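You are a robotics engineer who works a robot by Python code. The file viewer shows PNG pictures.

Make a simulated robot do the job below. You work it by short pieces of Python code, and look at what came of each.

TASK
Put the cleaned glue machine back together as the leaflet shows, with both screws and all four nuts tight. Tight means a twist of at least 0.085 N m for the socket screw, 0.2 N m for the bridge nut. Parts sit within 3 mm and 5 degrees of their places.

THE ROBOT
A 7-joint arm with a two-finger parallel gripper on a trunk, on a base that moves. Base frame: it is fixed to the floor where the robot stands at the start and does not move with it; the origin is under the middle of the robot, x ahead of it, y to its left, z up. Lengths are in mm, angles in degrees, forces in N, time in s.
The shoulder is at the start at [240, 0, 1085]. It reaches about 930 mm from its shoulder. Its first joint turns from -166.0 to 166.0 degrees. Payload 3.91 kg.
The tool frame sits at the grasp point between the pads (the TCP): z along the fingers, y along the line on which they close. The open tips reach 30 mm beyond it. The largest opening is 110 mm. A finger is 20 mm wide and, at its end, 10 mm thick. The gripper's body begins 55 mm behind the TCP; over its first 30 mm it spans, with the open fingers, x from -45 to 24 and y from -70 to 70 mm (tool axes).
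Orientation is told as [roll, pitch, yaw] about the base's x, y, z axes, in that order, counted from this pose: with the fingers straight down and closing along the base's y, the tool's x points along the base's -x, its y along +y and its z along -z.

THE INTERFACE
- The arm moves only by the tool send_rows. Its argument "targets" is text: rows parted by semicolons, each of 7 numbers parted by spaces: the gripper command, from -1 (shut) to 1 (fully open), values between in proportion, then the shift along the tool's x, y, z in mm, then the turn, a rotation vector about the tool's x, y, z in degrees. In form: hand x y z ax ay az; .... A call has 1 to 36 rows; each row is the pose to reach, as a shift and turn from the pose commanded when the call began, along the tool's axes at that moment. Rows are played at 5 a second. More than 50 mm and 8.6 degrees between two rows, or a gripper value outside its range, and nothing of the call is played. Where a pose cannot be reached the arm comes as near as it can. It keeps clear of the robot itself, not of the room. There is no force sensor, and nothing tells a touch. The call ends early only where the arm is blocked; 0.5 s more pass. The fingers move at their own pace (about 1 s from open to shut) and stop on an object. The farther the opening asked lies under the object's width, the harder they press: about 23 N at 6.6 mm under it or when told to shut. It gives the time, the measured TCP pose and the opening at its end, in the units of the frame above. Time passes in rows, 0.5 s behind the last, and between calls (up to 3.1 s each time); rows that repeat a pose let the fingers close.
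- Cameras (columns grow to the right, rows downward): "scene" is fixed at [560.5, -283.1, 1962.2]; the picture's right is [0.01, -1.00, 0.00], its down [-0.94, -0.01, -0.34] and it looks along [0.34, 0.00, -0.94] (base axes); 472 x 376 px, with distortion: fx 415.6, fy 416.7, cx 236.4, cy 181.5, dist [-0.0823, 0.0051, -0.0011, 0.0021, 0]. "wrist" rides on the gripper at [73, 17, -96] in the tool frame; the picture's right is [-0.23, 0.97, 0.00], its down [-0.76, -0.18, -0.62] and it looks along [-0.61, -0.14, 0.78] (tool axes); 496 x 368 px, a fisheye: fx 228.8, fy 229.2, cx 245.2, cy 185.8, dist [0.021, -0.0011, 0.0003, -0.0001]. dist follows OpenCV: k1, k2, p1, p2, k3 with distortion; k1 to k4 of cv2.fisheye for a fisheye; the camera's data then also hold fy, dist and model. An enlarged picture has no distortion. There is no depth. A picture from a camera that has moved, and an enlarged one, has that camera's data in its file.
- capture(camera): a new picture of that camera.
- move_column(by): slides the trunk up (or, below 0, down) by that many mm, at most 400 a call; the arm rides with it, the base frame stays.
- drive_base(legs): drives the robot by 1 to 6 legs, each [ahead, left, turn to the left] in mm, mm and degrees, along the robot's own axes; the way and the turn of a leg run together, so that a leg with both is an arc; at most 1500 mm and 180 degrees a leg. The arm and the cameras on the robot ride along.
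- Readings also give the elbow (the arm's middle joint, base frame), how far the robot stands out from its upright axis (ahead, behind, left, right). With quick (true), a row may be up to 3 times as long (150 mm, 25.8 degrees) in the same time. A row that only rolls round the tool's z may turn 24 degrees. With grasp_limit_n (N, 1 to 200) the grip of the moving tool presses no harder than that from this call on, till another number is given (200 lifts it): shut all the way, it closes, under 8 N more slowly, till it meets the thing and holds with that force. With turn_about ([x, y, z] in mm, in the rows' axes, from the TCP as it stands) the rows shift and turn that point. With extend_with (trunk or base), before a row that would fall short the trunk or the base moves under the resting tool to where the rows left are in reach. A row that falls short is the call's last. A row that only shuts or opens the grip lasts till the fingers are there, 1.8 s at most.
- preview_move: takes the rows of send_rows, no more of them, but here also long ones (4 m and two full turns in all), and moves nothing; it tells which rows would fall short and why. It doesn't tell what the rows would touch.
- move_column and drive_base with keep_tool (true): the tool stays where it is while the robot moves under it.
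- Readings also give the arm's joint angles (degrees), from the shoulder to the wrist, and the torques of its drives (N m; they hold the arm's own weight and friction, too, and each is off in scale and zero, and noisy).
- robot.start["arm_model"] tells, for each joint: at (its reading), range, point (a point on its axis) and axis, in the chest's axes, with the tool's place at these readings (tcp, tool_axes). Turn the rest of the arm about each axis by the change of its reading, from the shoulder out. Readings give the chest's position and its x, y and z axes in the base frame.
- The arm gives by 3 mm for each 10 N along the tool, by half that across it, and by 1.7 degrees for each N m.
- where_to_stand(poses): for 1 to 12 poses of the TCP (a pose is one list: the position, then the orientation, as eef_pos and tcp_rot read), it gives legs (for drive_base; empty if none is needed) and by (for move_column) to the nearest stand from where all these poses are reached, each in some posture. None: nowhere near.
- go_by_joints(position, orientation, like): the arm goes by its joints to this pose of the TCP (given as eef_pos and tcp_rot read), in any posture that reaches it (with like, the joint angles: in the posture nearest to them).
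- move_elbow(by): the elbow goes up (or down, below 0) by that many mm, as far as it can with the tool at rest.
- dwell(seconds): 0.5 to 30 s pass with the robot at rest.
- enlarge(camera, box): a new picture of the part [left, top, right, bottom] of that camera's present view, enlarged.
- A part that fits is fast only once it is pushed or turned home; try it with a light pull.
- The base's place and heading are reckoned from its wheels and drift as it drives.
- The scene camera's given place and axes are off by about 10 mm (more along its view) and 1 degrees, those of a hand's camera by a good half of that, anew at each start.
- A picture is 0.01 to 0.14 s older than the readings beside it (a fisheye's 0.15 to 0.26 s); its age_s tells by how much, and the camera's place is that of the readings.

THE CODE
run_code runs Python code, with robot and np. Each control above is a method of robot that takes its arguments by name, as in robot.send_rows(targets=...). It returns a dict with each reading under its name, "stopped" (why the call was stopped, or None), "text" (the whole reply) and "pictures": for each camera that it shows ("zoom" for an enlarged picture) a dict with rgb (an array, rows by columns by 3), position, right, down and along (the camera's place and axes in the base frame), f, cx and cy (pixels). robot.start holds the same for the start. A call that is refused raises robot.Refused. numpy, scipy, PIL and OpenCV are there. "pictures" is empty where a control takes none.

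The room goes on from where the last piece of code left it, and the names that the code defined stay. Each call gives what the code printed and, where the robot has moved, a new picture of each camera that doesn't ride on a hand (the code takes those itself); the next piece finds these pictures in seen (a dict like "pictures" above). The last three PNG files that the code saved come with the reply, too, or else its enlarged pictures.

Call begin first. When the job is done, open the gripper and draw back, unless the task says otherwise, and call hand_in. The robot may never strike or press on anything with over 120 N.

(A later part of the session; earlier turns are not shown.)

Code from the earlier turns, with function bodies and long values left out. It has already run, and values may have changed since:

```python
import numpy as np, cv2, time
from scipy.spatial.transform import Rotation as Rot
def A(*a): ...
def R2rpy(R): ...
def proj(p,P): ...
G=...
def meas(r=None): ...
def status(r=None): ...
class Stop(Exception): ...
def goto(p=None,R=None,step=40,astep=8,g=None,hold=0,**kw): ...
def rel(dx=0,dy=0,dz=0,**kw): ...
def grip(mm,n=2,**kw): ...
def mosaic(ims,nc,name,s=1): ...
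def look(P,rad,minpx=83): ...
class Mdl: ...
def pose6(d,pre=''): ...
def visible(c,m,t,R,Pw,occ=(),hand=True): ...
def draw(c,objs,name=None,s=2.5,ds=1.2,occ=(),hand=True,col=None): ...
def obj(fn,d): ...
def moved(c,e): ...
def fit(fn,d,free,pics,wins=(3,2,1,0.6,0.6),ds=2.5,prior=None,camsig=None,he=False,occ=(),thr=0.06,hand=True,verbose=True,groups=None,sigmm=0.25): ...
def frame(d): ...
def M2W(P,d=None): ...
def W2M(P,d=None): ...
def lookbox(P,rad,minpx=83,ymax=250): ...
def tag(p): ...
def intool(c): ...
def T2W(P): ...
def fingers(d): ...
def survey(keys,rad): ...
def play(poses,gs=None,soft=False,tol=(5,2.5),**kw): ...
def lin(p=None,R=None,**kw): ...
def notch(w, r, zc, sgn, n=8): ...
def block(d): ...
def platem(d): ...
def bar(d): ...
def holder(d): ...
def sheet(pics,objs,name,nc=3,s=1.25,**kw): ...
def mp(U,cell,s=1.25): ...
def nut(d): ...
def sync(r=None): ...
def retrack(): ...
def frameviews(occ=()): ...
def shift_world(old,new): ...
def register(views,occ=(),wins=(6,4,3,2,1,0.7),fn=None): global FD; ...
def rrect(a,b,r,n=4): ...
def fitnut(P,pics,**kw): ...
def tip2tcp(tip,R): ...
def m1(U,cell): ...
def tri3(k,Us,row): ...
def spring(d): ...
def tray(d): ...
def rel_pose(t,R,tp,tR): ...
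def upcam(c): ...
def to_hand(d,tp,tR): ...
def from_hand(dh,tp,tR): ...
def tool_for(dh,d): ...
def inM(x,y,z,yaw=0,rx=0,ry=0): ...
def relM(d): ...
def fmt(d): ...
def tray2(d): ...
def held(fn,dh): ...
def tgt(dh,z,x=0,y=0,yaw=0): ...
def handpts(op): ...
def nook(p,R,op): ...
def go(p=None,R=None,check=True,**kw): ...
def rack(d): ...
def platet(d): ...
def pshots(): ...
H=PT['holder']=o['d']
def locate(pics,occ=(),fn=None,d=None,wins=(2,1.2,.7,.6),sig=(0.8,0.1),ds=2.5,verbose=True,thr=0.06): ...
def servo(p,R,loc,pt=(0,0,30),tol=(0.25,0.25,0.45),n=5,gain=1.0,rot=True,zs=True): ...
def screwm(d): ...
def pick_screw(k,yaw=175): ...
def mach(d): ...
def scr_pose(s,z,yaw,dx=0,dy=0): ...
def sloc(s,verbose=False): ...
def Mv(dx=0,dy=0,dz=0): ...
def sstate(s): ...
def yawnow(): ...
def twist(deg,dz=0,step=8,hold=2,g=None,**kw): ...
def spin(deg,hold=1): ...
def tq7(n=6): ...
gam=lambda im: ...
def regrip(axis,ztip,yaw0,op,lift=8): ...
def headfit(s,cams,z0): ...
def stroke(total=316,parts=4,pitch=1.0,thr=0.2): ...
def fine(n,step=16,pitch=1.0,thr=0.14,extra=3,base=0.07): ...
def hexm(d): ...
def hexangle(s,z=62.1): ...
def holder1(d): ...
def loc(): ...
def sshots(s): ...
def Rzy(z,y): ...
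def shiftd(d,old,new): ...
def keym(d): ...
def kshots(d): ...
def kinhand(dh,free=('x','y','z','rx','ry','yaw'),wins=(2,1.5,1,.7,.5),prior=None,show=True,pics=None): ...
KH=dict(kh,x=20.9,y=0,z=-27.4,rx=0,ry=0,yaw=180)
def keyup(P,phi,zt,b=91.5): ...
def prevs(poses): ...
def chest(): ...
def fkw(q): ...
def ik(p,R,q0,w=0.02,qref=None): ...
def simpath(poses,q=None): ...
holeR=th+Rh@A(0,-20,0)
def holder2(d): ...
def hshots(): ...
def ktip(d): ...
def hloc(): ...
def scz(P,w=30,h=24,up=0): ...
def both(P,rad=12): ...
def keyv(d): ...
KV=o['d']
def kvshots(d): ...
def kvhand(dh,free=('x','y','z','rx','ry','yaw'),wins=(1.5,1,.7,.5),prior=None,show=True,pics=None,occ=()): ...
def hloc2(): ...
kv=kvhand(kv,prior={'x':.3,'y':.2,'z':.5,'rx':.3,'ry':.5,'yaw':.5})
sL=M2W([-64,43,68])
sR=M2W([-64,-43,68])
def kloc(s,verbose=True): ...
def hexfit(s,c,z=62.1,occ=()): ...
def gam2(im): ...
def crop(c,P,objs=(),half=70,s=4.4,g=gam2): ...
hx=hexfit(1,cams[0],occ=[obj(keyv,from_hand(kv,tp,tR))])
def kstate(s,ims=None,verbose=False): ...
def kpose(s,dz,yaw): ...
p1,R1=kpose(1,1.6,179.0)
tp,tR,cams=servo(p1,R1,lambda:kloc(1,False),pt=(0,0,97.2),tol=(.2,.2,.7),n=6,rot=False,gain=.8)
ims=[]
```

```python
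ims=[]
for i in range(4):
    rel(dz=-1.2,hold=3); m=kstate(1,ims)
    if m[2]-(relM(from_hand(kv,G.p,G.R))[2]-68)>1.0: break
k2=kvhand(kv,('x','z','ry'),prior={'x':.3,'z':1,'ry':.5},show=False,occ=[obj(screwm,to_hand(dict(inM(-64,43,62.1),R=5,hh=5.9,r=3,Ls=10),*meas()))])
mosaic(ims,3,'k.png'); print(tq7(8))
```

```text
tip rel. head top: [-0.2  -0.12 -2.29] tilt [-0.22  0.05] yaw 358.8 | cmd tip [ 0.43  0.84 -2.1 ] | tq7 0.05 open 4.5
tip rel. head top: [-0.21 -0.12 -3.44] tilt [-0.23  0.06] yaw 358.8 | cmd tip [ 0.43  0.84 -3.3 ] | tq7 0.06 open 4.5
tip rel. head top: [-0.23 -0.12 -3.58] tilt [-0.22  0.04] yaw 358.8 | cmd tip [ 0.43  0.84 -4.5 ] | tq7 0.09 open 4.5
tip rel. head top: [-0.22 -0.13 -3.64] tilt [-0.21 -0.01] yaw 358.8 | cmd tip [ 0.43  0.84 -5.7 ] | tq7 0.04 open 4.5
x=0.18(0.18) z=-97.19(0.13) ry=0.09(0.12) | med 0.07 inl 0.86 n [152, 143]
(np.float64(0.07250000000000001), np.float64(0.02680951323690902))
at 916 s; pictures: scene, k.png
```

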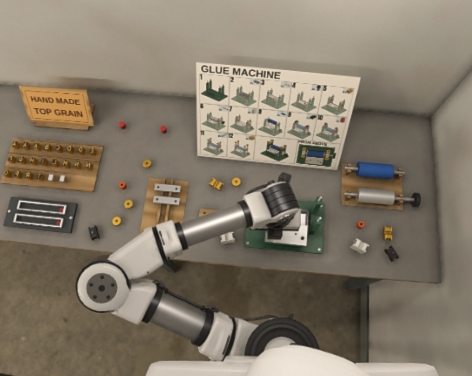

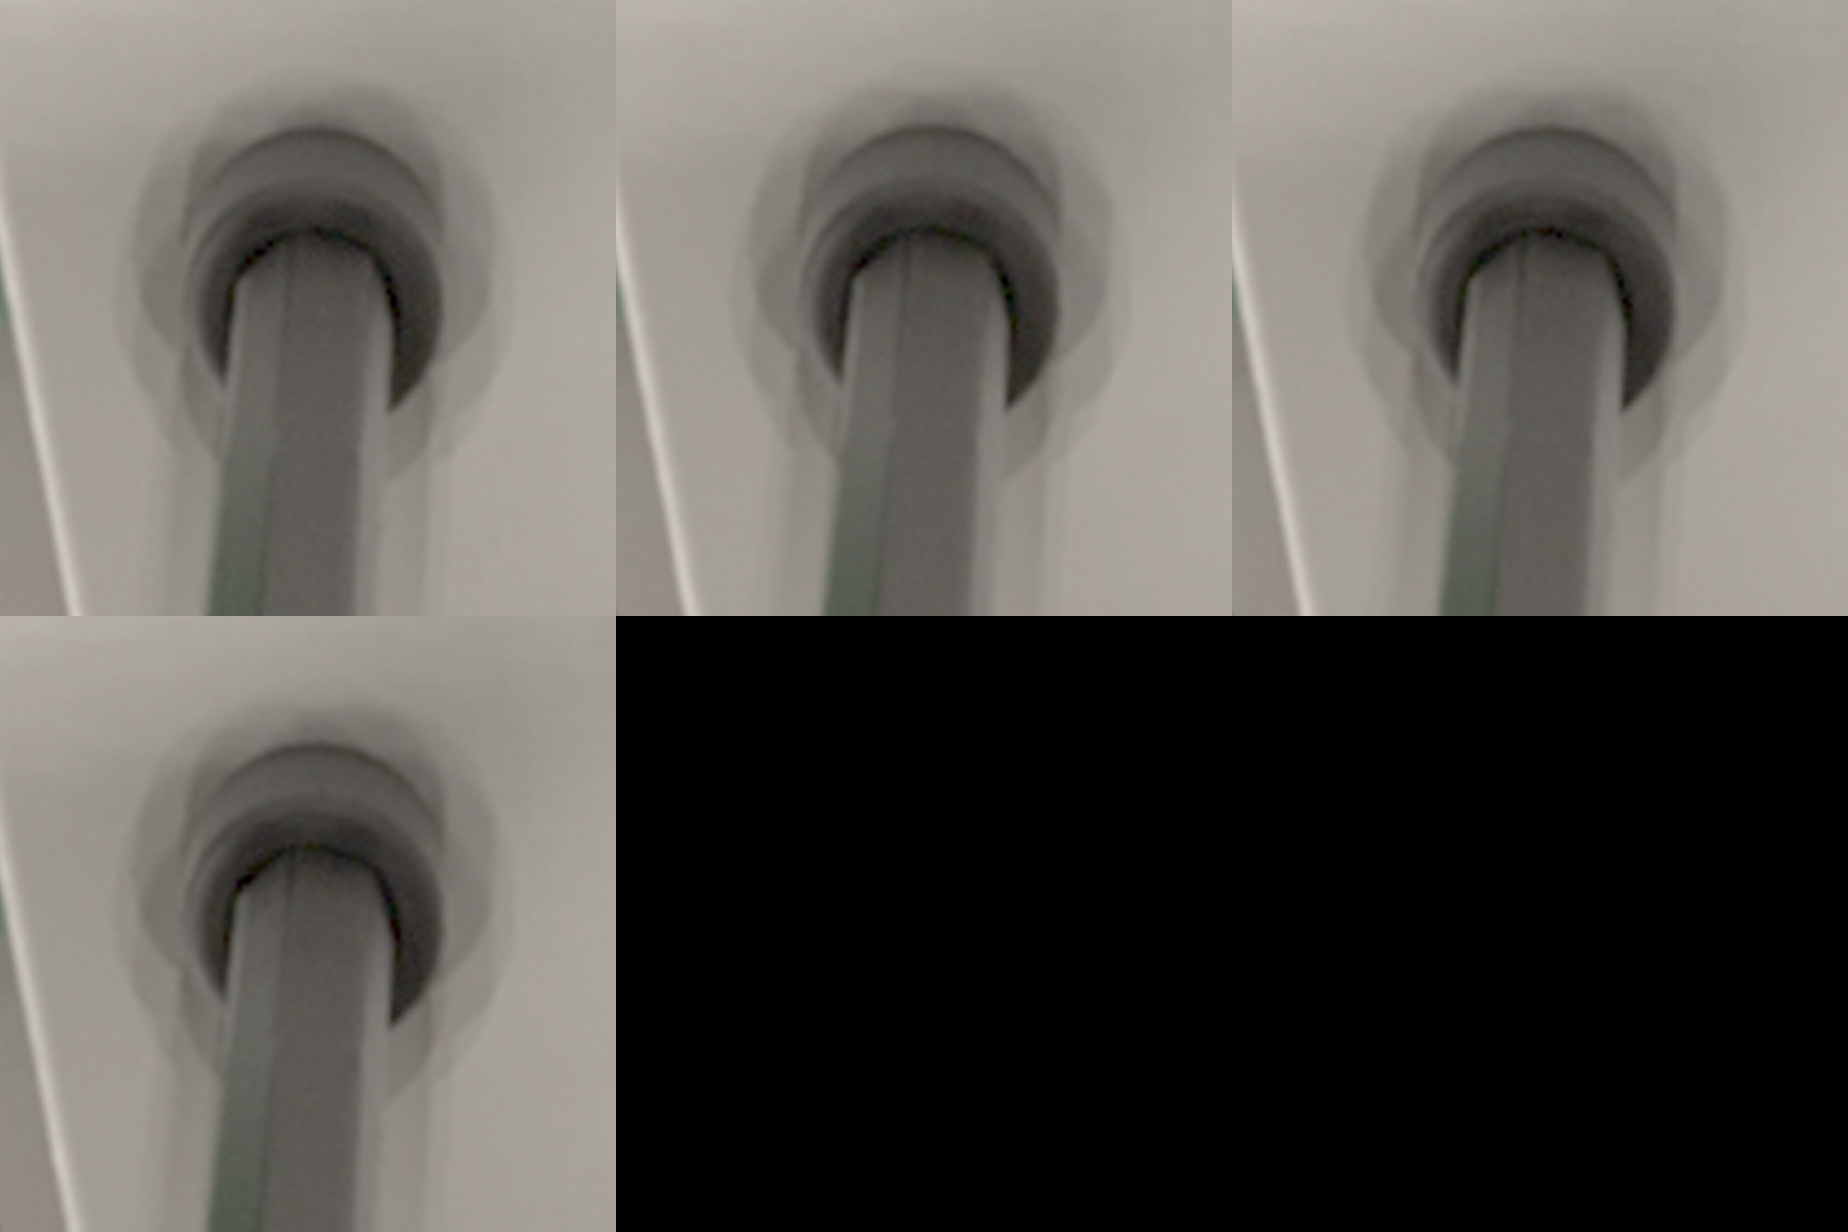

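```python
rel(dz=1.0,hold=1)
def ktwist():
    c=look(T2W([22,0,5]),16); d=dict(kv); o=fit(keyv,d,['yaw','y'],[upcam(c)],wins=(2.5,1.5,1,.5),ds=.8,thr=.05,sigmm=.15,verbose=False,prior={'y':.15}); return o['d']['yaw']-kv['yaw']
def tighten(n,step=3,thr=0.27,maxtw=7):
    for i in range(n):
        twist(-step,hold=2); t0=G.r['joint torques'][6]; m,s=tq7(4); tw=ktwist(); m=(4*m+t0)/5
        print('yaw cmd %.1f meas %.1f tq %.3f(%.2f) first %.2f open %.2f twist in hand %.1f'%(R2rpy(G.R)[2]%360,G.r['tcp_rot'][2]%360,m,s,t0,G.r['opening'],tw))
        if m>thr or abs(tw)>maxtw: break
tighten(10)
ims=[]; kstate(1,ims); mosaic(ims,1,'k.png')
```

```text
yaw cmd 176.0 meas 176.0 tq 0.078(0.03) first 0.11 open 4.50 twist in hand 0.0
yaw cmd 173.0 meas 173.4 tq 0.142(0.06) first 0.20 open 4.50 twist in hand 0.6
yaw cmd 170.0 meas 170.3 tq 0.202(0.01) first 0.30 open 4.50 twist in hand 1.8
yaw cmd 167.0 meas 167.6 tq 0.282(0.06) first 0.38 open 4.50 twist in hand 2.2
tip rel. head top: [-0.11 -0.15 -3.75] tilt [-0.05 -0.24] yaw 347.3 | cmd tip [ 0.46  0.86 -4.7 ] | tq7 0.38 open 4.5
at 927 s; pictures: scene, k.png
```

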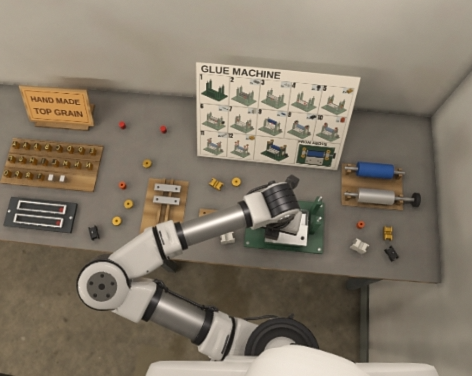

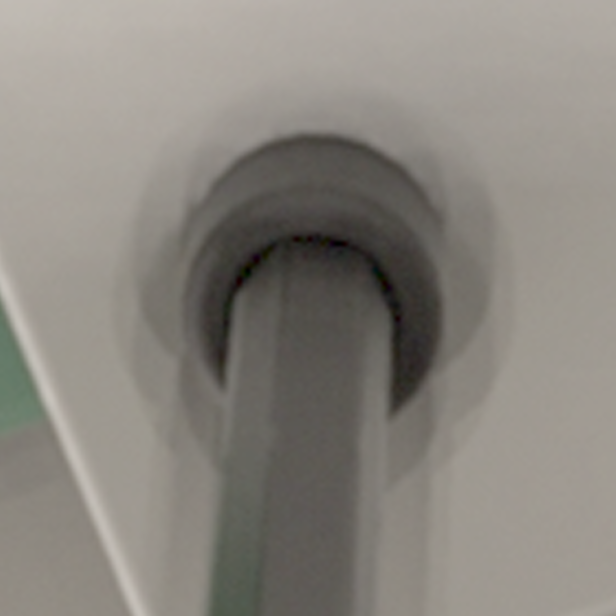

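```python
print('held',tq7(12))
twist(3,hold=2); print(tq7(4),ktwist()); twist(2,hold=2); print(tq7(4),ktwist())
rel(dz=3,step=1.5,hold=1); rel(dz=4,step=2,hold=2); print(status()); kstate(1)
rel(dz=21,step=7,hold=2); G.contact=False
tp,tR,cams=kloc(1); hx=hexfit(1,cams[0],occ=[obj(keyv,from_hand(kv,tp,tR))]); ims=[crop(cams[0],sL,[obj(hexm,hx)])]
kv=kvhand(kv,prior={'x':.3,'y':.2,'z':.3,'rx':.3,'ry':.5,'yaw':.5},show=False)
go([sR[0],sR[1],sR[2]+97.2+24],181,step=25); print(status())
tp,tR,cams=kloc(-1); hx=hexfit(-1,cams[0],occ=[obj(keyv,from_hand(kv,tp,tR))]); ims+=[crop(cams[0],sR,[obj(hexm,hx)])]
mosaic(ims,2,'k.png')
```

```text
held (np.float64(0.15), np.float64(0.03829708431025352))
(np.float64(0.0875), np.float64(0.02772634126602354)) 0.5319390657413976
(np.float64(0.07500000000000001), np.float64(0.015)) 0.46874203426412464
t=942 p=[ 786.2 -343.3  977. ] rpy=[  0.    0.2 172.2] dev=[-0.69 -0.31 -0.29]/0.34 open=4.5 q=[-75 107  75 142  68  86 -61] tq=[-0.17 15.95 -5.56 -2.17  0.04  0.    0.09] 
tip rel. head top: [-0.26  0.27  2.44] tilt [-0.13 -0.11] yaw 352.0 | cmd tip [0.45 0.86 2.3 ] | tq7 0.09 open 4.5
locate: true-cmd [-0.99 -0.27 -0.4 ] [-0.14 -0.11  0.06] E [-0.48 -0.56 -0.52 -0.04 -0.01 -0.07] med 0.20 inl 0.66 [131, 658]
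hex 53.6 Rh 2.94 inl 0.88 at [-64.05  42.85]
x=0.30(0.15) y=0.21(0.08) z=-97.10(0.27) rx=-0.22(0.08) ry=0.18(0.08) yaw=180.08(0.17) | med 0.06 inl 0.91 n [162, 154]
t=944 p=[ 778.3 -430.6  998.2] rpy=[   0.1    0.1 -179.2] dev=[-0.56 -1.26 -0.74]/0.24 open=4.5 q=[-58 108  72 140  65  87 -86] tq=[-0.04 16.1  -5.29 -2.33  0.09 -0.04  0.02] 
locate: true-cmd [-0.46 -1.65  0.53] [-0.13 -0.06 -0.19] E [-0.53 -0.57  0.66 -0.03 -0.01 -0.05] med 0.24 inl 0.58 [140, 584]
hex 2.1 Rh 2.94 inl 0.9 at [-63.93 -43.16]
at 944 s; pictures: scene, k.png
```

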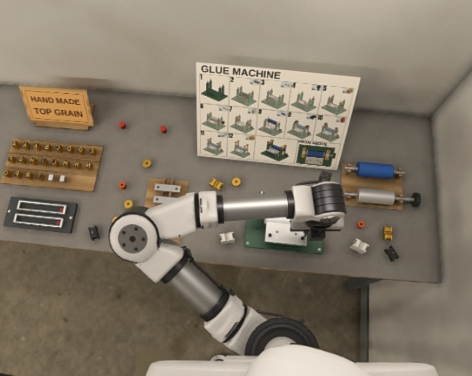

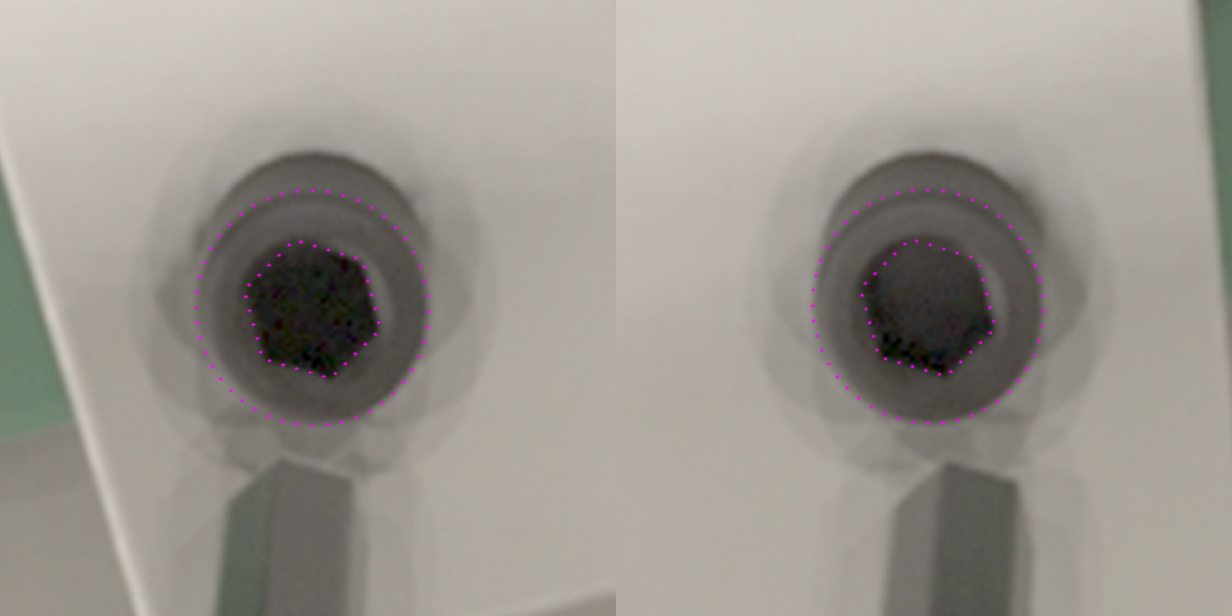

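```python
def kinsert(s,yaw,off=A(.5,1.0,0)):
    p1,R1=kpose(s,1.8,yaw); goto(p1+off,R1,step=6,hold=3); G.contact=True
    servo(p1,R1,lambda:kloc(s,False),pt=(0,0,97.2),tol=(.2,.2,.7),n=6,rot=False,gain=.8)
    rel(dz=-2.5,step=1,hold=3); m=kstate(s)
    for i in range(5):
        rel(dz=-1.2,hold=3); m=kstate(s)
        if m[2]-(relM(from_hand(kv,G.p,G.R))[2]-68)>0.9: break
    return m
m=kinsert(-1,181.7)
```

```text
err [-0.27  0.14 -0.55] [ 0.35 -0.13  0.35]
  err [ 0.15 -0.38 -0.43] [ 0.09 -0.1  -0.  ]
  err [ 0.24 -0.24  0.67] [ 0.11 -0.12  0.01]
  err [ 0.19 -0.29 -0.25] [ 0.09 -0.09  0.01]
  err [ 0.15  0.74 -0.24] [ 0.1  -0.1   0.01]
  err [ 0.23 -0.3  -0.12] [ 0.09 -0.1   0.02]
  err [ 0.24 -0.25  0.93] [ 0.1  -0.11  0.02]
tip rel. head top: [ 0.19 -0.51 -0.59] tilt [-0.07  0.19] yaw 1.7 | cmd tip [ 0.99  0.82 -1.44] | tq7 0.06 open 4.5
tip rel. head top: [ 0.01 -0.41 -2.07] tilt [-0.08  0.13] yaw 1.7 | cmd tip [ 0.99  0.82 -2.64] | tq7 0.05 open 4.5
tip rel. head top: [-0.04 -0.4  -3.46] tilt [-0.07  0.09] yaw 1.7 | cmd tip [ 0.99  0.82 -3.84] | tq7 0.06 open 4.5
tip rel. head top: [-0.09 -0.14 -3.49] tilt [-0.26  0.06] yaw 1.7 | cmd tip [ 0.99  0.82 -5.04] | tq7 0.06 open 4.5
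at 955 s; pictures: scene, 1434_zoom.png, 1436_zoom.png, 1437_zoom.png
```

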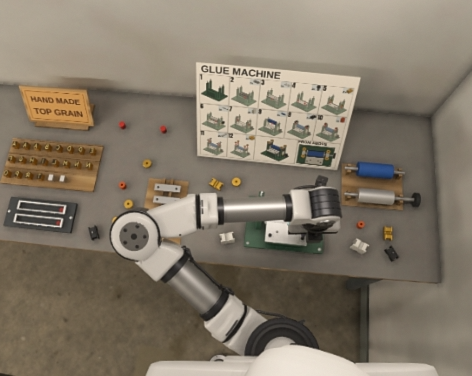

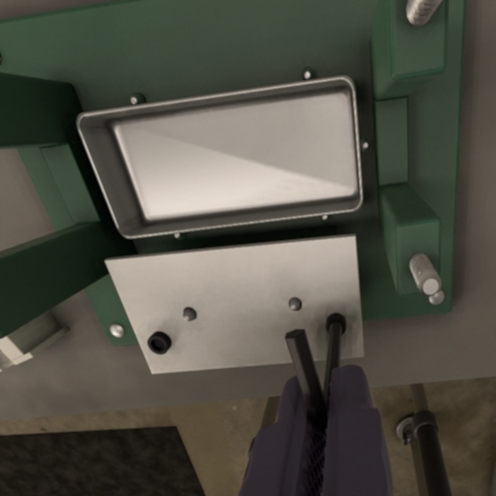

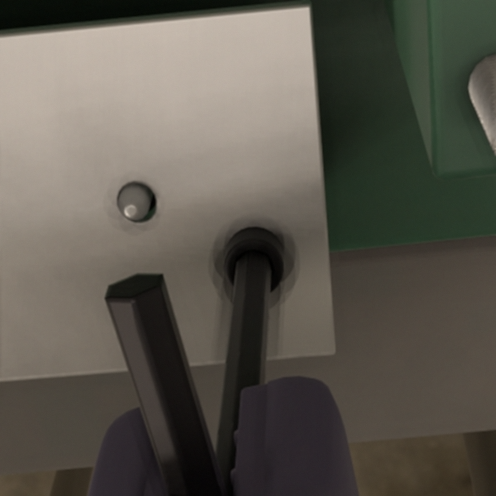

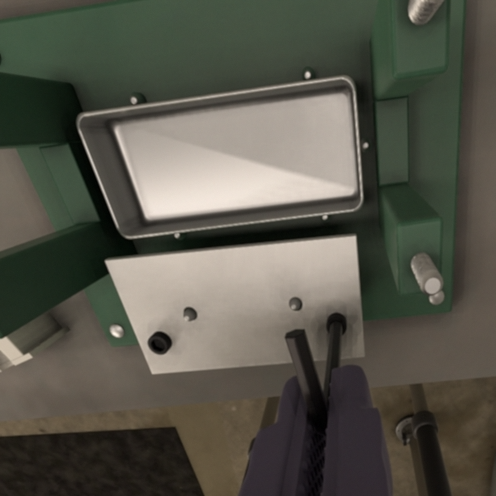

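```python
rel(dz=.4,hold=1)
def series(n=5,dt=1.0):
    tq=[G.r['joint torques'][6]]; tw=[ktwist()]
    for i in range(n):
        v=[robot.dwell(seconds=0.5)['joint torques'][6] for j in range(2)]; tq.append(np.mean(v)); tw.append(ktwist())
    print('yaw cmd %.1f meas %.1f open %.1f tq'%(R2rpy(G.R)[2]%360,G.r['tcp_rot'][2]%360,G.r['opening']),np.array(tq),'tw',np.round(tw,1)); return np.array(tq),np.array(tw)
for i in range(5):
    twist(-3,hold=2); tq,tw=series(1 if i<2 else 5)
    if tq.max()>0.42 or abs(tw).max()>5: break
ims=[]; kstate(-1,ims); mosaic(ims,1,'k.png')
```

```text
yaw cmd 178.6 meas 178.7 open 4.5 tq [0.17 0.08] tw [0.1 0.1]
yaw cmd 175.6 meas 175.7 open 4.5 tq [0.09 0.1 ] tw [0.1 0.1]
yaw cmd 172.6 meas 172.8 open 4.5 tq [0.14 0.17 0.17 0.15 0.17 0.17] tw [1.7 1.7 1.6 1.5 1.4 1.4]
yaw cmd 169.6 meas 169.8 open 4.6 tq [0.2  0.2  0.2  0.2  0.16 0.17] tw [2.1 1.9 1.7 1.6 1.6 1.5]
yaw cmd 166.6 meas 167.1 open 4.5 tq [0.36 0.21 0.27 0.26 0.23 0.22] tw [2.2 2.2 2.1 2.  1.9 1.7]
tip rel. head top: [-0.01 -0.5  -3.42] tilt [-0.25 -0.04] yaw 347.0 | cmd tip [ 1.03  0.82 -4.64] | tq7 0.36 open 4.5
at 978 s; pictures: scene, k.png
```

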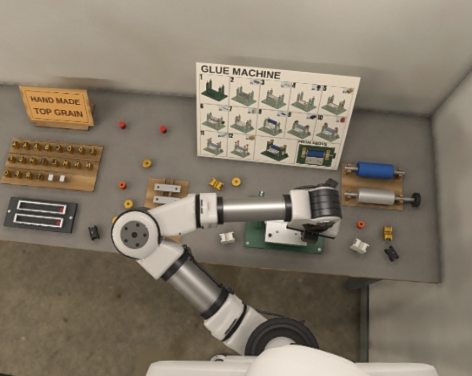

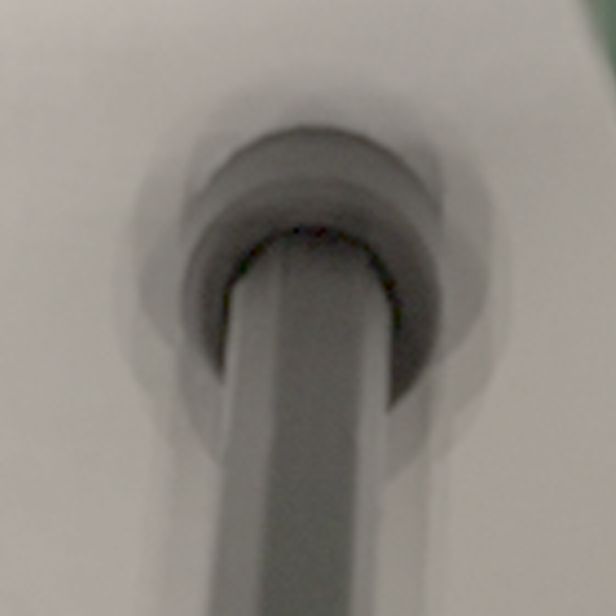

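```python
for i in range(6):
    twist(-3,hold=2); tq,tw=series(3)
    if tq.mean()>0.35 or abs(tw).max()>6: break
ims=[]; kstate(-1,ims); mosaic(ims,1,'k.png')
```

```text
yaw cmd 163.6 meas 164.2 open 4.6 tq [0.33 0.28 0.26 0.2 ] tw [2.6 2.2 2.1 2. ]
yaw cmd 160.6 meas 161.0 open 4.6 tq [0.34 0.25 0.24 0.29] tw [2.4 2.2 2.1 2. ]
yaw cmd 157.6 meas 158.1 open 4.6 tq [0.22 0.27 0.25 0.21] tw [2.7 2.5 2.2 2. ]
yaw cmd 154.6 meas 155.0 open 4.6 tq [0.4  0.31 0.27 0.23] tw [3.1 2.8 2.7 2.5]
yaw cmd 151.6 meas 152.2 open 4.8 tq [0.41 0.3  0.29 0.21] tw [3.8 3.4 3.  2.9]
yaw cmd 148.6 meas 149.1 open 4.7 tq [0.39 0.29 0.29 0.29] tw [3.9 3.4 3.1 2.8]
tip rel. head top: [-0.26 -0.65 -3.57] tilt [-0.5  0. ] yaw 328.9 | cmd tip [ 1.08  0.8  -4.64] | tq7 0.39 open 4.7
at 1000 s; pictures: scene, k.png
```

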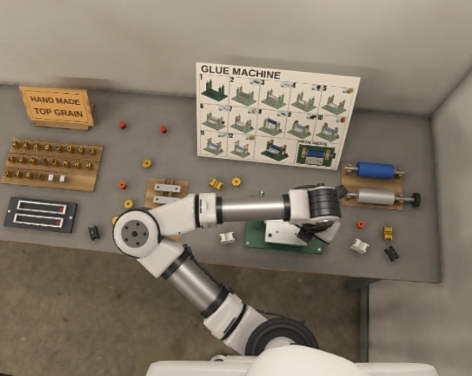

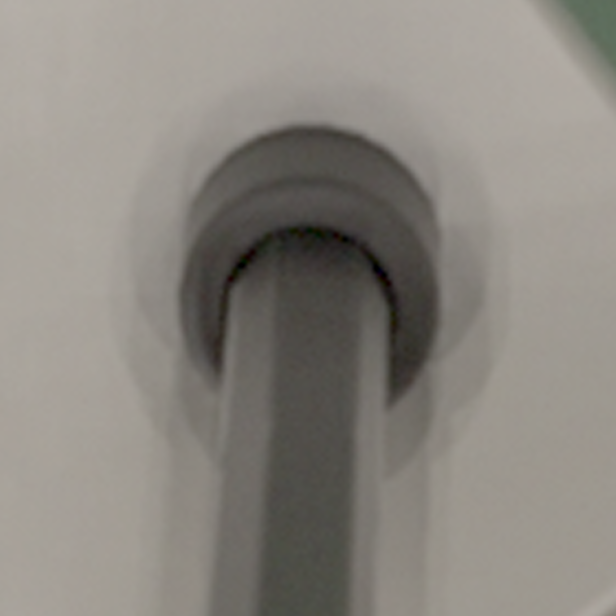

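```python
tq,tw=series(8)
def kout(s):
    global kv
    twist(4,hold=2); print('eased',tq7(4),ktwist())
    rel(dz=3,step=1.5,hold=1); rel(dz=4,step=2,hold=2); kstate(s)
    rel(dz=21,step=7,hold=2); G.contact=False
    kv=kvhand(kv,prior={'x':.3,'y':.2,'z':.3,'rx':.3,'ry':.5,'yaw':.5},show=False)
    tp,tR,cams=kloc(s); hx=hexfit(s,cams[0],occ=[obj(keyv,from_hand(kv,tp,tR))]); return hx,crop(cams[0],M2W([-64,s*43,68]),[obj(hexm,hx)])
hx,im=kout(-1); ims=[im]
go([sL[0],sL[1],sL[2]+97.2+24],173.4,step=25); print(status())
tp,tR,cams=kloc(1); hx=hexfit(1,cams[0],occ=[obj(keyv,from_hand(kv,tp,tR))]); ims+=[crop(cams[0],sL,[obj(hexm,hx)])]
mosaic(ims,2,'k.png')
```

```text
yaw cmd 148.6 meas 149.1 open 4.7 tq [0.39 0.23 0.21 0.21 0.17 0.24 0.24 0.28 0.18] tw [2.8 2.5 2.4 2.3 2.  1.9 1.8 1.8 1.8]
eased (np.float64(0.0925), np.float64(0.0248746859276655)) 0.6138492520962586
tip rel. head top: [0.2  0.58 3.57] tilt [-0.14  0.08] yaw 332.6 | cmd tip [1.07 0.81 2.36] | tq7 0.05 open 4.8
x=0.24(0.15) y=0.16(0.08) z=-97.14(0.27) rx=-0.19(0.08) ry=0.09(0.08) yaw=180.23(0.17) | med 0.06 inl 0.97 n [163, 157]
locate: true-cmd [-0.83  0.36  0.59] [-0.07  0.14 -0.09] E [-0.82 -0.39  0.31 -0.05 -0.04 -0.05] med 0.18 inl 0.68 [157, 511]
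hex 40.4 Rh 2.97 inl 0.9 at [-63.96 -43.14]
t=1016 p=[ 785.7 -343.7  999.9] rpy=[ -0.2   0.1 173.2] dev=[-0.55 -0.08  0.91]/0.29 open=4.8 q=[-73 102  69 141  66  93 -64] tq=[ 0.1  16.6  -5.71 -2.49  0.04 -0.01  0.13] 
locate: true-cmd [-0.49 -0.28  0.78] [ 0.2  -0.1  -0.22] E [-0.64 -0.18  0.31  0.02  0.01 -0.06] med 0.19 inl 0.68 [133, 682]
hex 54.2 Rh 2.92 inl 0.92 at [-63.98  42.97]
at 1016 s; pictures: scene, k.png
```

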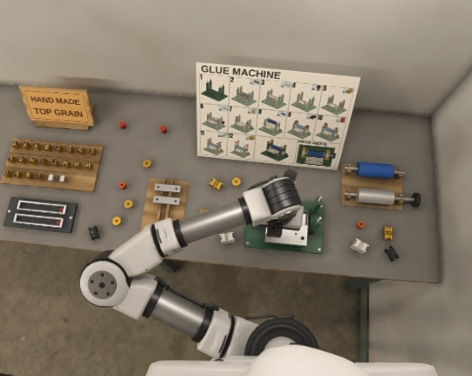

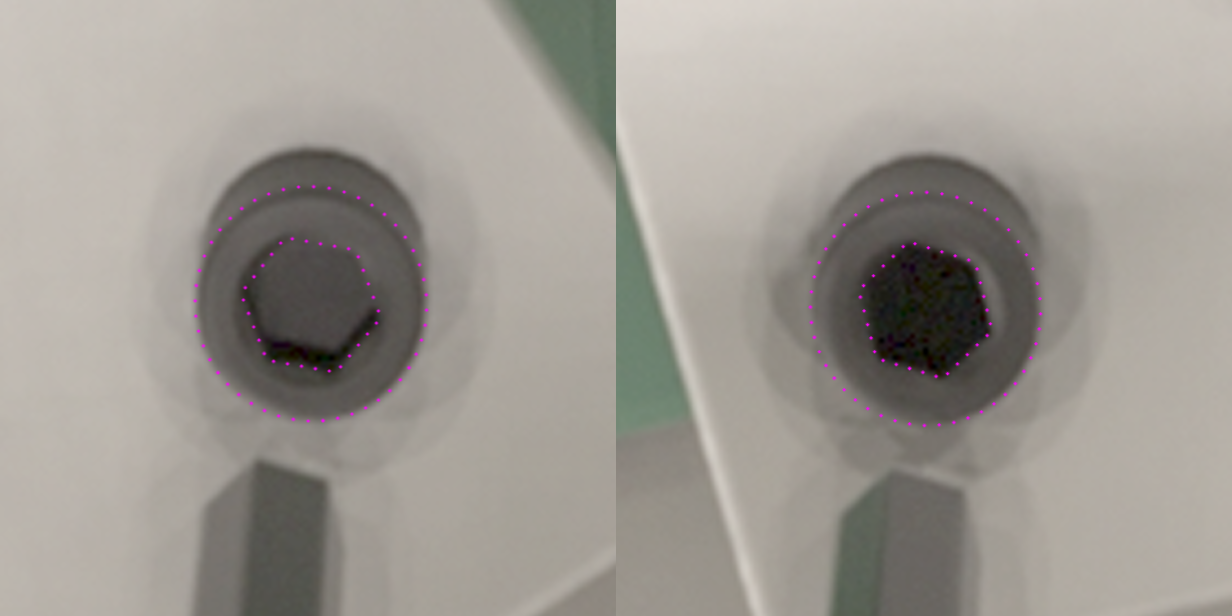

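```python
m=kinsert(1,173.8,off=A(.5,.4,0))
if m[2]<-3:
    rel(dz=.4,hold=1)
    for i in range(12):
        twist(-3,hold=2); tq,tw=series(1 if i<2 else 2)
        if abs(tw).max()>3.8: break
    tq,tw=series(8)
ims=[]; kstate(1,ims); mosaic(ims,1,'k.png')
```

```text
err [ 0.12  0.58 -0.05] [-0.06 -0.03 -0.03]
  err [ 0.17 -0.49 -0.11] [-0.08 -0.05 -0.04]
  err [ 0.17 -0.48 -0.11] [-0.08 -0.06 -0.04]
  err [-0.88  0.49 -0.02] [-0.04 -0.05 -0.02]
  err [ 0.13 -0.38  0.03] [-0.11 -0.02 -0.01]
  err [0.12 0.59 0.11] [-0.11 -0.04 -0.04]
  err [ 0.09 -0.41  0.18] [-0.08 -0.05 -0.  ]
tip rel. head top: [-0.16  0.43 -0.91] tilt [0.08 0.04] yaw 353.8 | cmd tip [ 0.3   0.68 -0.82] | tq7 0.11 open 4.8
tip rel. head top: [-0.33  0.08 -2.13] tilt [0.02 0.09] yaw 353.8 | cmd tip [ 0.3   0.68 -2.02] | tq7 0.07 open 4.8
tip rel. head top: [-0.4  0.1 -3.2] tilt [0.08 0.08] yaw 353.8 | cmd tip [ 0.3   0.68 -3.22] | tq7 0.06 open 4.8
tip rel. head top: [-0.4   0.05 -3.75] tilt [0.09 0.06] yaw 353.9 | cmd tip [ 0.3   0.68 -4.42] | tq7 0.09 open 4.8
tip rel. head top: [-0.43  0.02 -3.86] tilt [0.09 0.01] yaw 353.9 | cmd tip [ 0.3   0.68 -5.62] | tq7 0.09 open 4.8
yaw cmd 170.6 meas 170.8 open 4.8 tq [0.1  0.08] tw [-0.  -0.1]
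yaw cmd 167.6 meas 167.9 open 4.8 tq [0.25 0.17] tw [0.1 0.2]
yaw cmd 164.6 meas 165.1 open 4.8 tq [0.3  0.21 0.24] tw [1.5 1.4 1.4]
yaw cmd 161.6 meas 161.9 open 4.9 tq [0.29 0.25 0.23] tw [2.  1.9 1.8]
yaw cmd 158.6 meas 159.2 open 4.9 tq [0.39 0.24 0.21] tw [2.5 2.3 2.2]
yaw cmd 155.6 meas 155.8 open 4.9 tq [0.36 0.31 0.24] tw [2.7 2.6 2.5]
yaw cmd 152.6 meas 153.1 open 4.9 tq [0.33 0.27 0.21] tw [2.5 2.4 2.2]
yaw cmd 149.6 meas 149.9 open 4.9 tq [0.31 0.28 0.23] tw [2.9 2.5 2.2]
yaw cmd 146.6 meas 147.0 open 4.8 tq [0.35 0.28 0.23] tw [3.2 2.4 2.2]
yaw cmd 143.6 meas 144.2 open 5.0 tq [0.38 0.29 0.28] tw [3.2 2.8 2.6]
yaw cmd 140.6 meas 141.0 open 4.8 tq [0.37 0.3  0.24] tw [3.5 2.9 2.6]
yaw cmd 137.6 meas 137.8 open 5.2 tq [0.46 0.34 0.27] tw [3.7 3.3 2.6]
yaw cmd 137.6 meas 137.8 open 5.2 tq [0.46 0.23 0.28 0.23 0.21 0.21 0.26 0.24 0.24] tw [2.6 2.4 2.3 2.2 2.1 2.1 2.  2.  2. ]
tip rel. head top: [-0.56  0.04 -3.71] tilt [-0.16  0.08] yaw 317.8 | cmd tip [ 0.42  0.71 -5.22] | tq7 0.46 open 5.2
at 1067 s; pictures: scene, k.png
```

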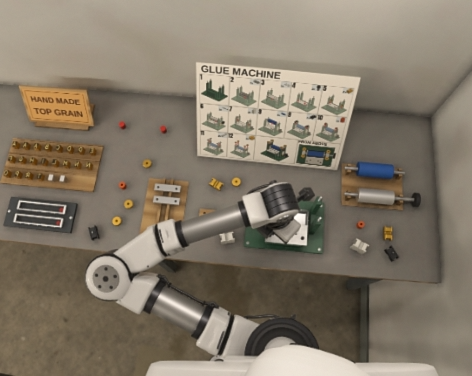

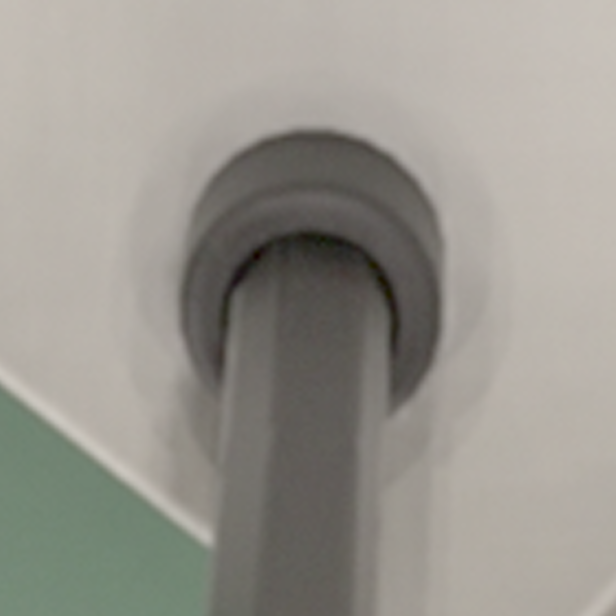

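```python
hx,im=kout(1); ims=[im]
go(A(G.p[0],G.p[1],1078),step=30); go([holeR[0],holeR[1],1078],195,step=30)
pk,Rk=tool_for(kv,dict(x=holeR[0],y=holeR[1],z=818.5,yaw=15))
go(pk+A(0,0,20),Rk,step=30); goto(pk+A(.6,.4,0),Rk,step=6,hold=3)
def hloc3(v=False): return locate([look(A(H['x'],H['y']-3,815),48)],fn=holder2,d=H,wins=(2,1.2,.7,.5),sig=(1.,.12),ds=1.5,occ=[held(keyv,kv)],verbose=v)
tp,tR,cams=servo(pk,Rk,hloc3,pt=(0,0,97.2),tol=(.3,.3,.9),n=4,rot=False,gain=.7)
ims.append(crop(cams[0],holeR)); mosaic(ims,2,'k.png'); print(status())
```

```text
eased (np.float64(0.10250000000000001), np.float64(0.031124748994971828)) 0.1788150616848725
tip rel. head top: [-0.67  0.13 -0.99] tilt [-0.26  0.13] yaw 321.7 | cmd tip [0.41 0.71 1.78] | tq7 0.08 open 4.6
x=0.02(0.15) y=-0.17(0.08) z=-97.24(0.27) rx=-0.00(0.08) ry=-0.14(0.08) yaw=180.69(0.17) | med 0.05 inl 0.96 n [163, 155]
locate: true-cmd [-1.41  0.71  0.4 ] [-0.15  0.19 -0.11] E [-0.84  0.23  0.61 -0.05 -0.   -0.12] med 0.15 inl 0.72 [121, 374]
hex 29.2 Rh 2.98 inl 0.89 at [-63.95  43.  ]
  err [ 0.99  0.07 -0.27] [-0.05 -0.06 -0.16]
  err [ 0.02  0.07 -0.35] [-0.1  -0.09 -0.15]
t=1080 p=[ 857.7 -201.7  915.4] rpy=[  -0.1   -0.2 -165.5] dev=[-0.37 -0.43 -0.15]/0.22 open=4.6 q=[-86  99  88 127  81  86 -56] tq=[-0.18 19.32 -7.12 -0.76 -0.01 -0.04  0.08]
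at 1080 s; pictures: scene, k.png
```

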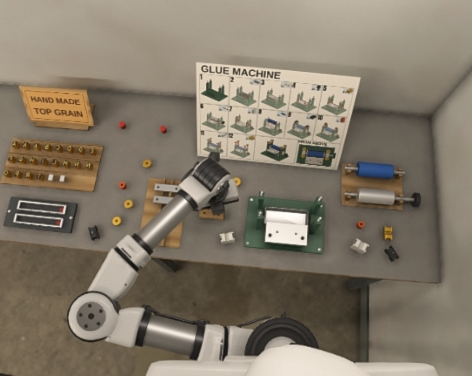

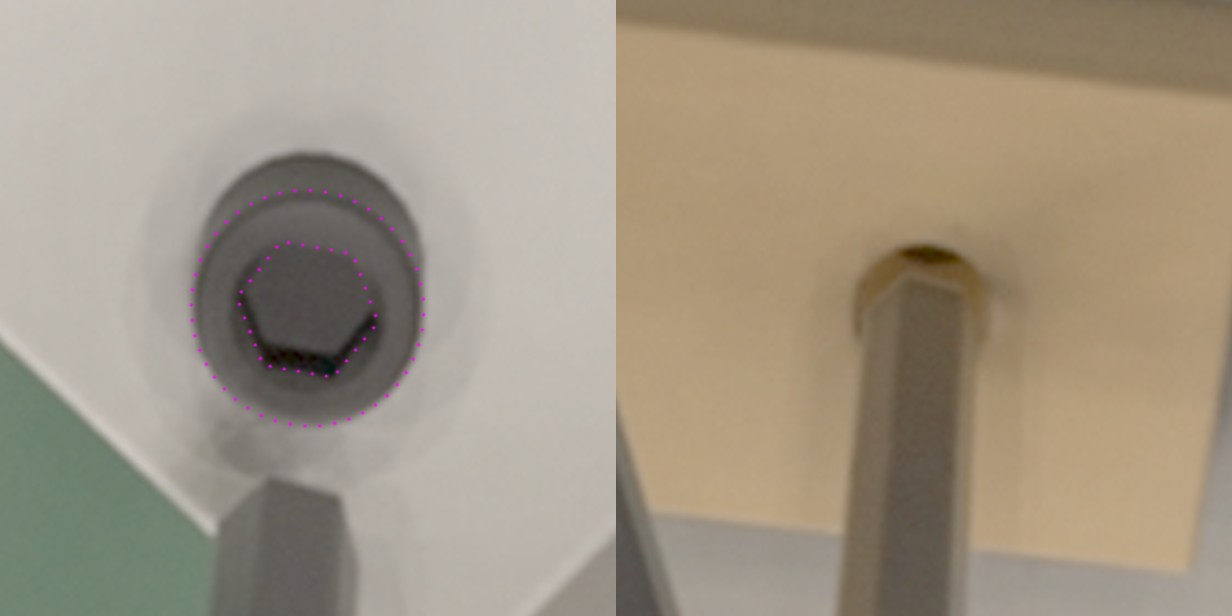

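```python
G.contact=True
for dz in (-4,-5,-8.3):
    rel(dz=dz,step=1.7,hold=3); tp,tR,cams=hloc3(); print(pose6(from_hand(kv,tp,tR))[0]-holeR,(tp-G.p))
    if (tp-G.p)[2]>2: raise Stop('blocked')
grip(8,4); grip(14,3); grip(24,3); G.r=robot.dwell(seconds=1)
rel(dz=30,step=8,hold=0); rel(dz=27,step=15); G.contact=False; grip(40,2)
KP=[]
for p,y in (([860,-200,955],195),([858,-203,955],130)):
    go(p,y); KP+=[lookbox([holeR,holeR+A(0,0,78),holeR+A(36,10,75)],8),look(holeR+A(16,3,72),24)]
cams=[]
for i in (0,2):
    o=fit(holder2,H,[],KP[i:i+2],wins=(2,1.2,.7,.5),ds=1.5,camsig=(.8,.1),occ=[obj(keyv,KV)],sigmm=.2,verbose=False,groups=[0,0]); cams+=o['cams']
o=fit(keyv,KV,['x','y','z','rx','ry','yaw'],cams,wins=(3,2,1.5,1,.7,.5),ds=1,camsig=(.3,.05),occ=[obj(holder2,H)],thr=.05,sigmm=.15,groups=[0,0,1,1],prior={'x':.5,'y':.5,'z':.5}); KV=o['d']
mosaic([draw(dict(c,rgb=gam(c['rgb'])),[obj(keyv,KV)],None,1.25,ds=1.5,occ=[obj(holder2,H)]) for c in o['cams'][::2]],2,'k.png')
```

```text
[ 0.12  0.21 -2.07] [-1.03 -0.3  -0.34]
[-0.22  0.24 -7.28] [-1.34 -0.35 -0.55]
[  0.01   0.3  -15.53] [-1.25 -0.24 -0.5 ]
x=856.22(0.25) y=-201.44(0.24) z=800.97(0.33) rx=0.37(0.11) ry=2.31(0.09) yaw=14.88(0.10) | med 0.10 inl 0.82 n [198, 198, 238, 238]
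at 1096 s; pictures: scene, k.png
```

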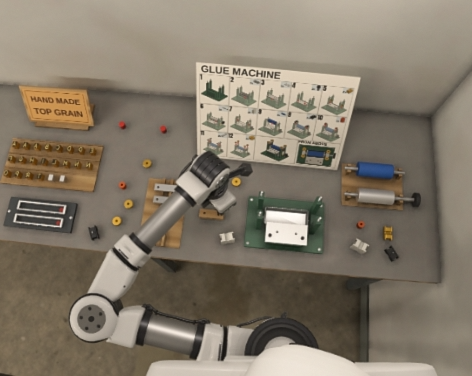

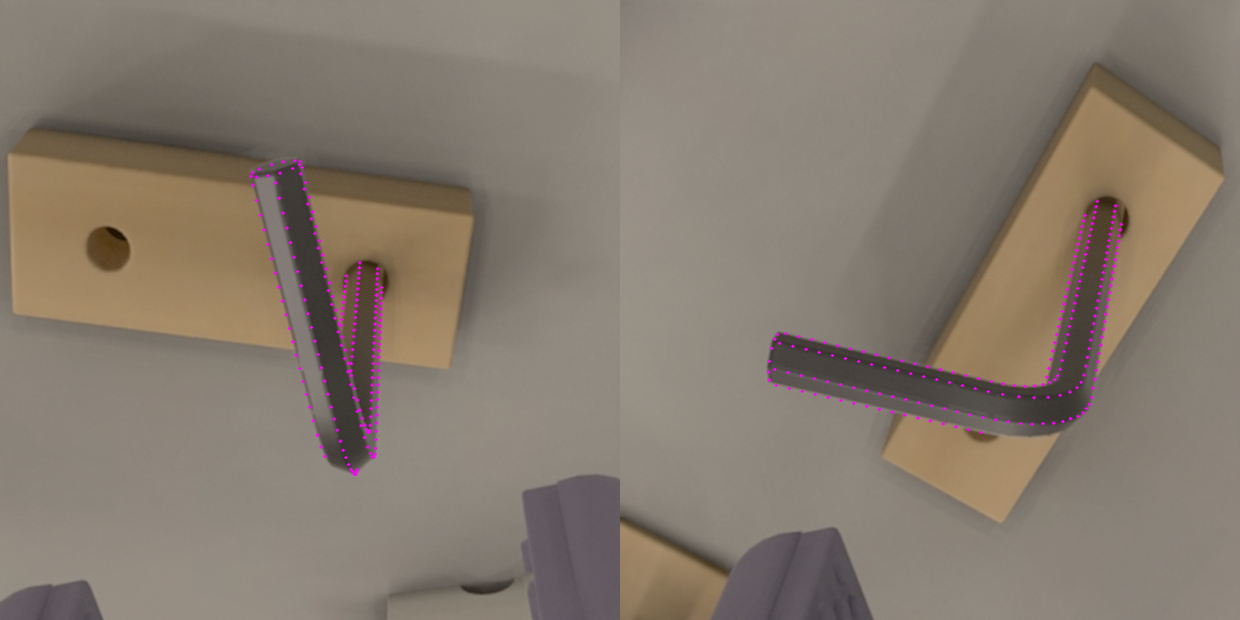

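```python
def v2m(d):
    t,R=pose6(d); e=Rot.from_matrix(np.c_[R[:,0],-R[:,2],R[:,1]]).as_euler('xyz',degrees=True); p=t+R[:,2]*d['b']
    return dict(d,x=p[0],y=p[1],z=p[2],rx=e[0],ry=e[1],yaw=e[2])
KM=v2m(dict(KV,z=800.6)); KH=dict(KH,x=20.9,y=0,z=-26.9,rx=0,ry=0,yaw=180,b=92)
pg,Rg=tool_for(KH,KM); print(pg,R2rpy(Rg))
go([858,-203,1020],130,step=30); go([865,-170,1020],195); grip(24,2)
pa=pg-Rg[:,2]*24
go(pa+A(0,0,110),Rg,astep=5); print(status(),G.r['elbow'])
if G.r['elbow'][2]<990: G.r=robot.move_elbow(by=float(1015-G.r['elbow'][2])); print(status(),G.r['elbow'])
go(pa+A(0,0,20),Rg,step=25); go(pa,Rg,step=8); print(status(),G.r['elbow'])
go(pg-Rg[:,2]*8+A(.5,-.4,0),Rg,step=6)
tp,tR,cams=locate(hshots(),fn=holder2,d=H,wins=(3,2,1.2,.7,.5),sig=(1.5,.15),ds=1.5,occ=[obj(keym,KM)])
kh=to_hand(KM,tp,tR); print(fmt(kh))
pics=kshots(KM); o=fit(keym,kh,['x','y','z'],[upcam(c) for c in pics],wins=(1.5,1,.7,.5),ds=1,thr=.05,sigmm=.15,occ=[obj(holder2,to_hand(H,tp,tR))])
mosaic([draw(dict(c,rgb=gam(c['rgb'])),[obj(keym,o['d'])],None,1.9,ds=1.5) for c in o['cams']],2,'k.png')
```

```text
[ 873.24 -169.7   891.85] [  89.63   -2.31 -165.12]
t=1105 p=[ 866.2 -145.4 1000.8] rpy=[  89.7   -2.5 -165.2] dev=[-0.83  1.06 -1.17]/0.21 open=24.4 q=[-101   58   74  102   32   85  -22] tq=[ 0.02 21.06 -6.66  2.39 -1.04 -0.26  0.08]  [476.0, -32.2, 899.3]
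t=1106 p=[ 866.2 -145.8 1001.1] rpy=[  89.7   -2.5 -165.2] dev=[-0.83  0.66 -0.87]/0.21 open=24.4 q=[-104   78   92  102   12   77   -3] tq=[ 0.14 21.93 -7.65  1.25 -1.21 -0.07  0.09]  [453.1, 7.4, 1010.0]
t=1109 p=[ 866.4 -147.7  891.6] rpy=[  89.7   -2.5 -165.2] dev=[-0.64 -1.19 -0.39]/0.21 open=24.4 q=[-103   71  101   96   19   79    6] tq=[-0.15 22.24 -7.37  2.1  -1.18  0.08  0.07]  [463.8, -3.4, 959.7]
locate: true-cmd [-1.92 -0.21  0.44] [-0.11  0.16 -0.11] E [-1.37 -0.23  0.83 -0.01  0.03 -0.02] med 0.05 inl 0.95 [165, 115]
x=19.26 y=-0.43 z=-34.71 rx=0.07 ry=-0.11 yaw=179.82
x=19.10(0.19) y=-0.08(0.06) z=-34.09(0.33) | med 0.10 inl 0.86 n [186, 172]
at 1110 s; pictures: scene, k.png
```

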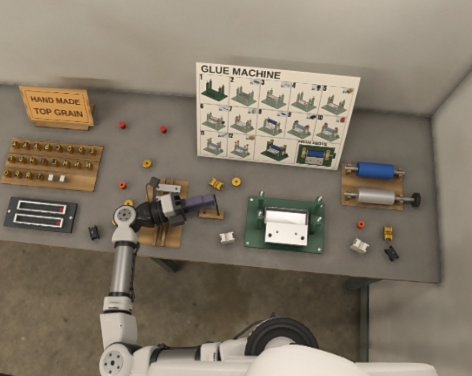

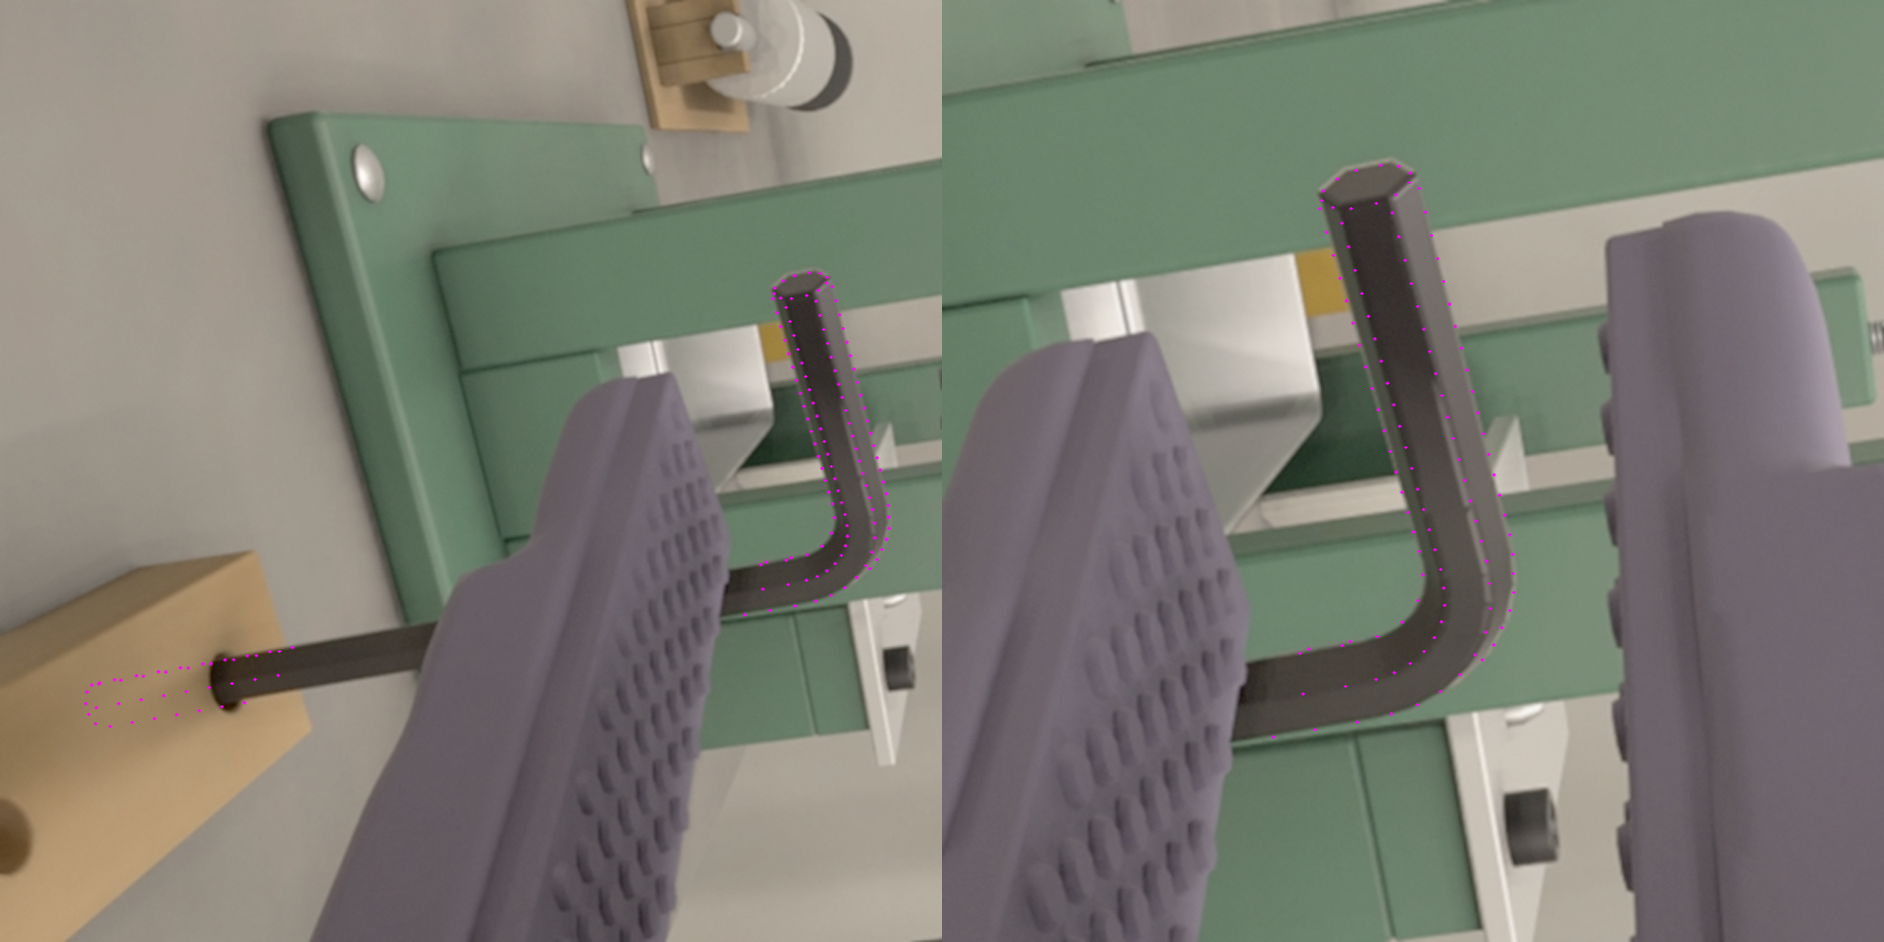

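```python
goto(G.p+G.R[:,2]*8.0+G.R[:,0]*1.0,step=3,hold=3); G.contact=True
tp,tR,cams=locate(hshots(),fn=holder2,d=H,wins=(3,2,1.2,.7,.5),sig=(1.5,.15),ds=1.5,occ=[obj(keym,KM)]); kh=to_hand(KM,tp,tR); print(fmt(kh))
if not(-28<kh['z']<-24.5 and abs(kh['y'])<1.3): raise Stop('check')
grip(14,3); grip(8,3); print(status()); grip(0,4); print(status())
goto(G.p+G.R[:,1]*6,step=1.5,hold=1); goto(G.p+G.R[:,1]*16,step=4,hold=2); print(status())
kh=kinhand(dict(kh,y=0),prior={'x':.5,'y':.2,'z':.5,'ry':1})
```

```text
locate: true-cmd [-1.05 -0.01  0.72] [-0.16  0.19 -0.1 ] E [-0.64 -0.    0.91  0.    0.01 -0.06] med 0.05 inl 0.95 [136, 101]
x=21.17 y=-0.78 z=-26.69 rx=0.10 ry=-0.10 yaw=179.78
t=1114 p=[ 873.7 -170.1  890.6] rpy=[  89.7   -2.5 -165.2] dev=[-0.99 -0.25 -1.17]/0.21 open=8.3 q=[-102   70  101   98   20   76    5] tq=[ 0.01 20.97 -7.42  1.81 -1.12  0.1   0.1 ] 
t=1116 p=[ 873.7 -170.   890.6] rpy=[  89.6   -2.5 -165.2] dev=[-0.99 -0.15 -1.17]/0.21 open=4.3 q=[-102   70  101   98   20   76    5] tq=[ 0.02 21.19 -7.51  1.89 -1.21  0.15  0.06] 
t=1118 p=[ 875.4 -170.5  915.1] rpy=[  89.6   -2.5 -165.2] dev=[-0.19 -0.74  1.35]/0.21 open=4.3 q=[-102   72  100  100   18   75    3] tq=[-0.43 20.75 -7.46  1.75 -1.19  0.03  0.09] 
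x=21.05(0.21) y=-0.20(0.12) z=-26.43(0.39) rx=-0.27(0.22) ry=-0.05(0.68) yaw=180.19(0.10) | med 0.08 inl 0.77 n [91, 32]
at 1118 s; pictures: scene, k.png
```

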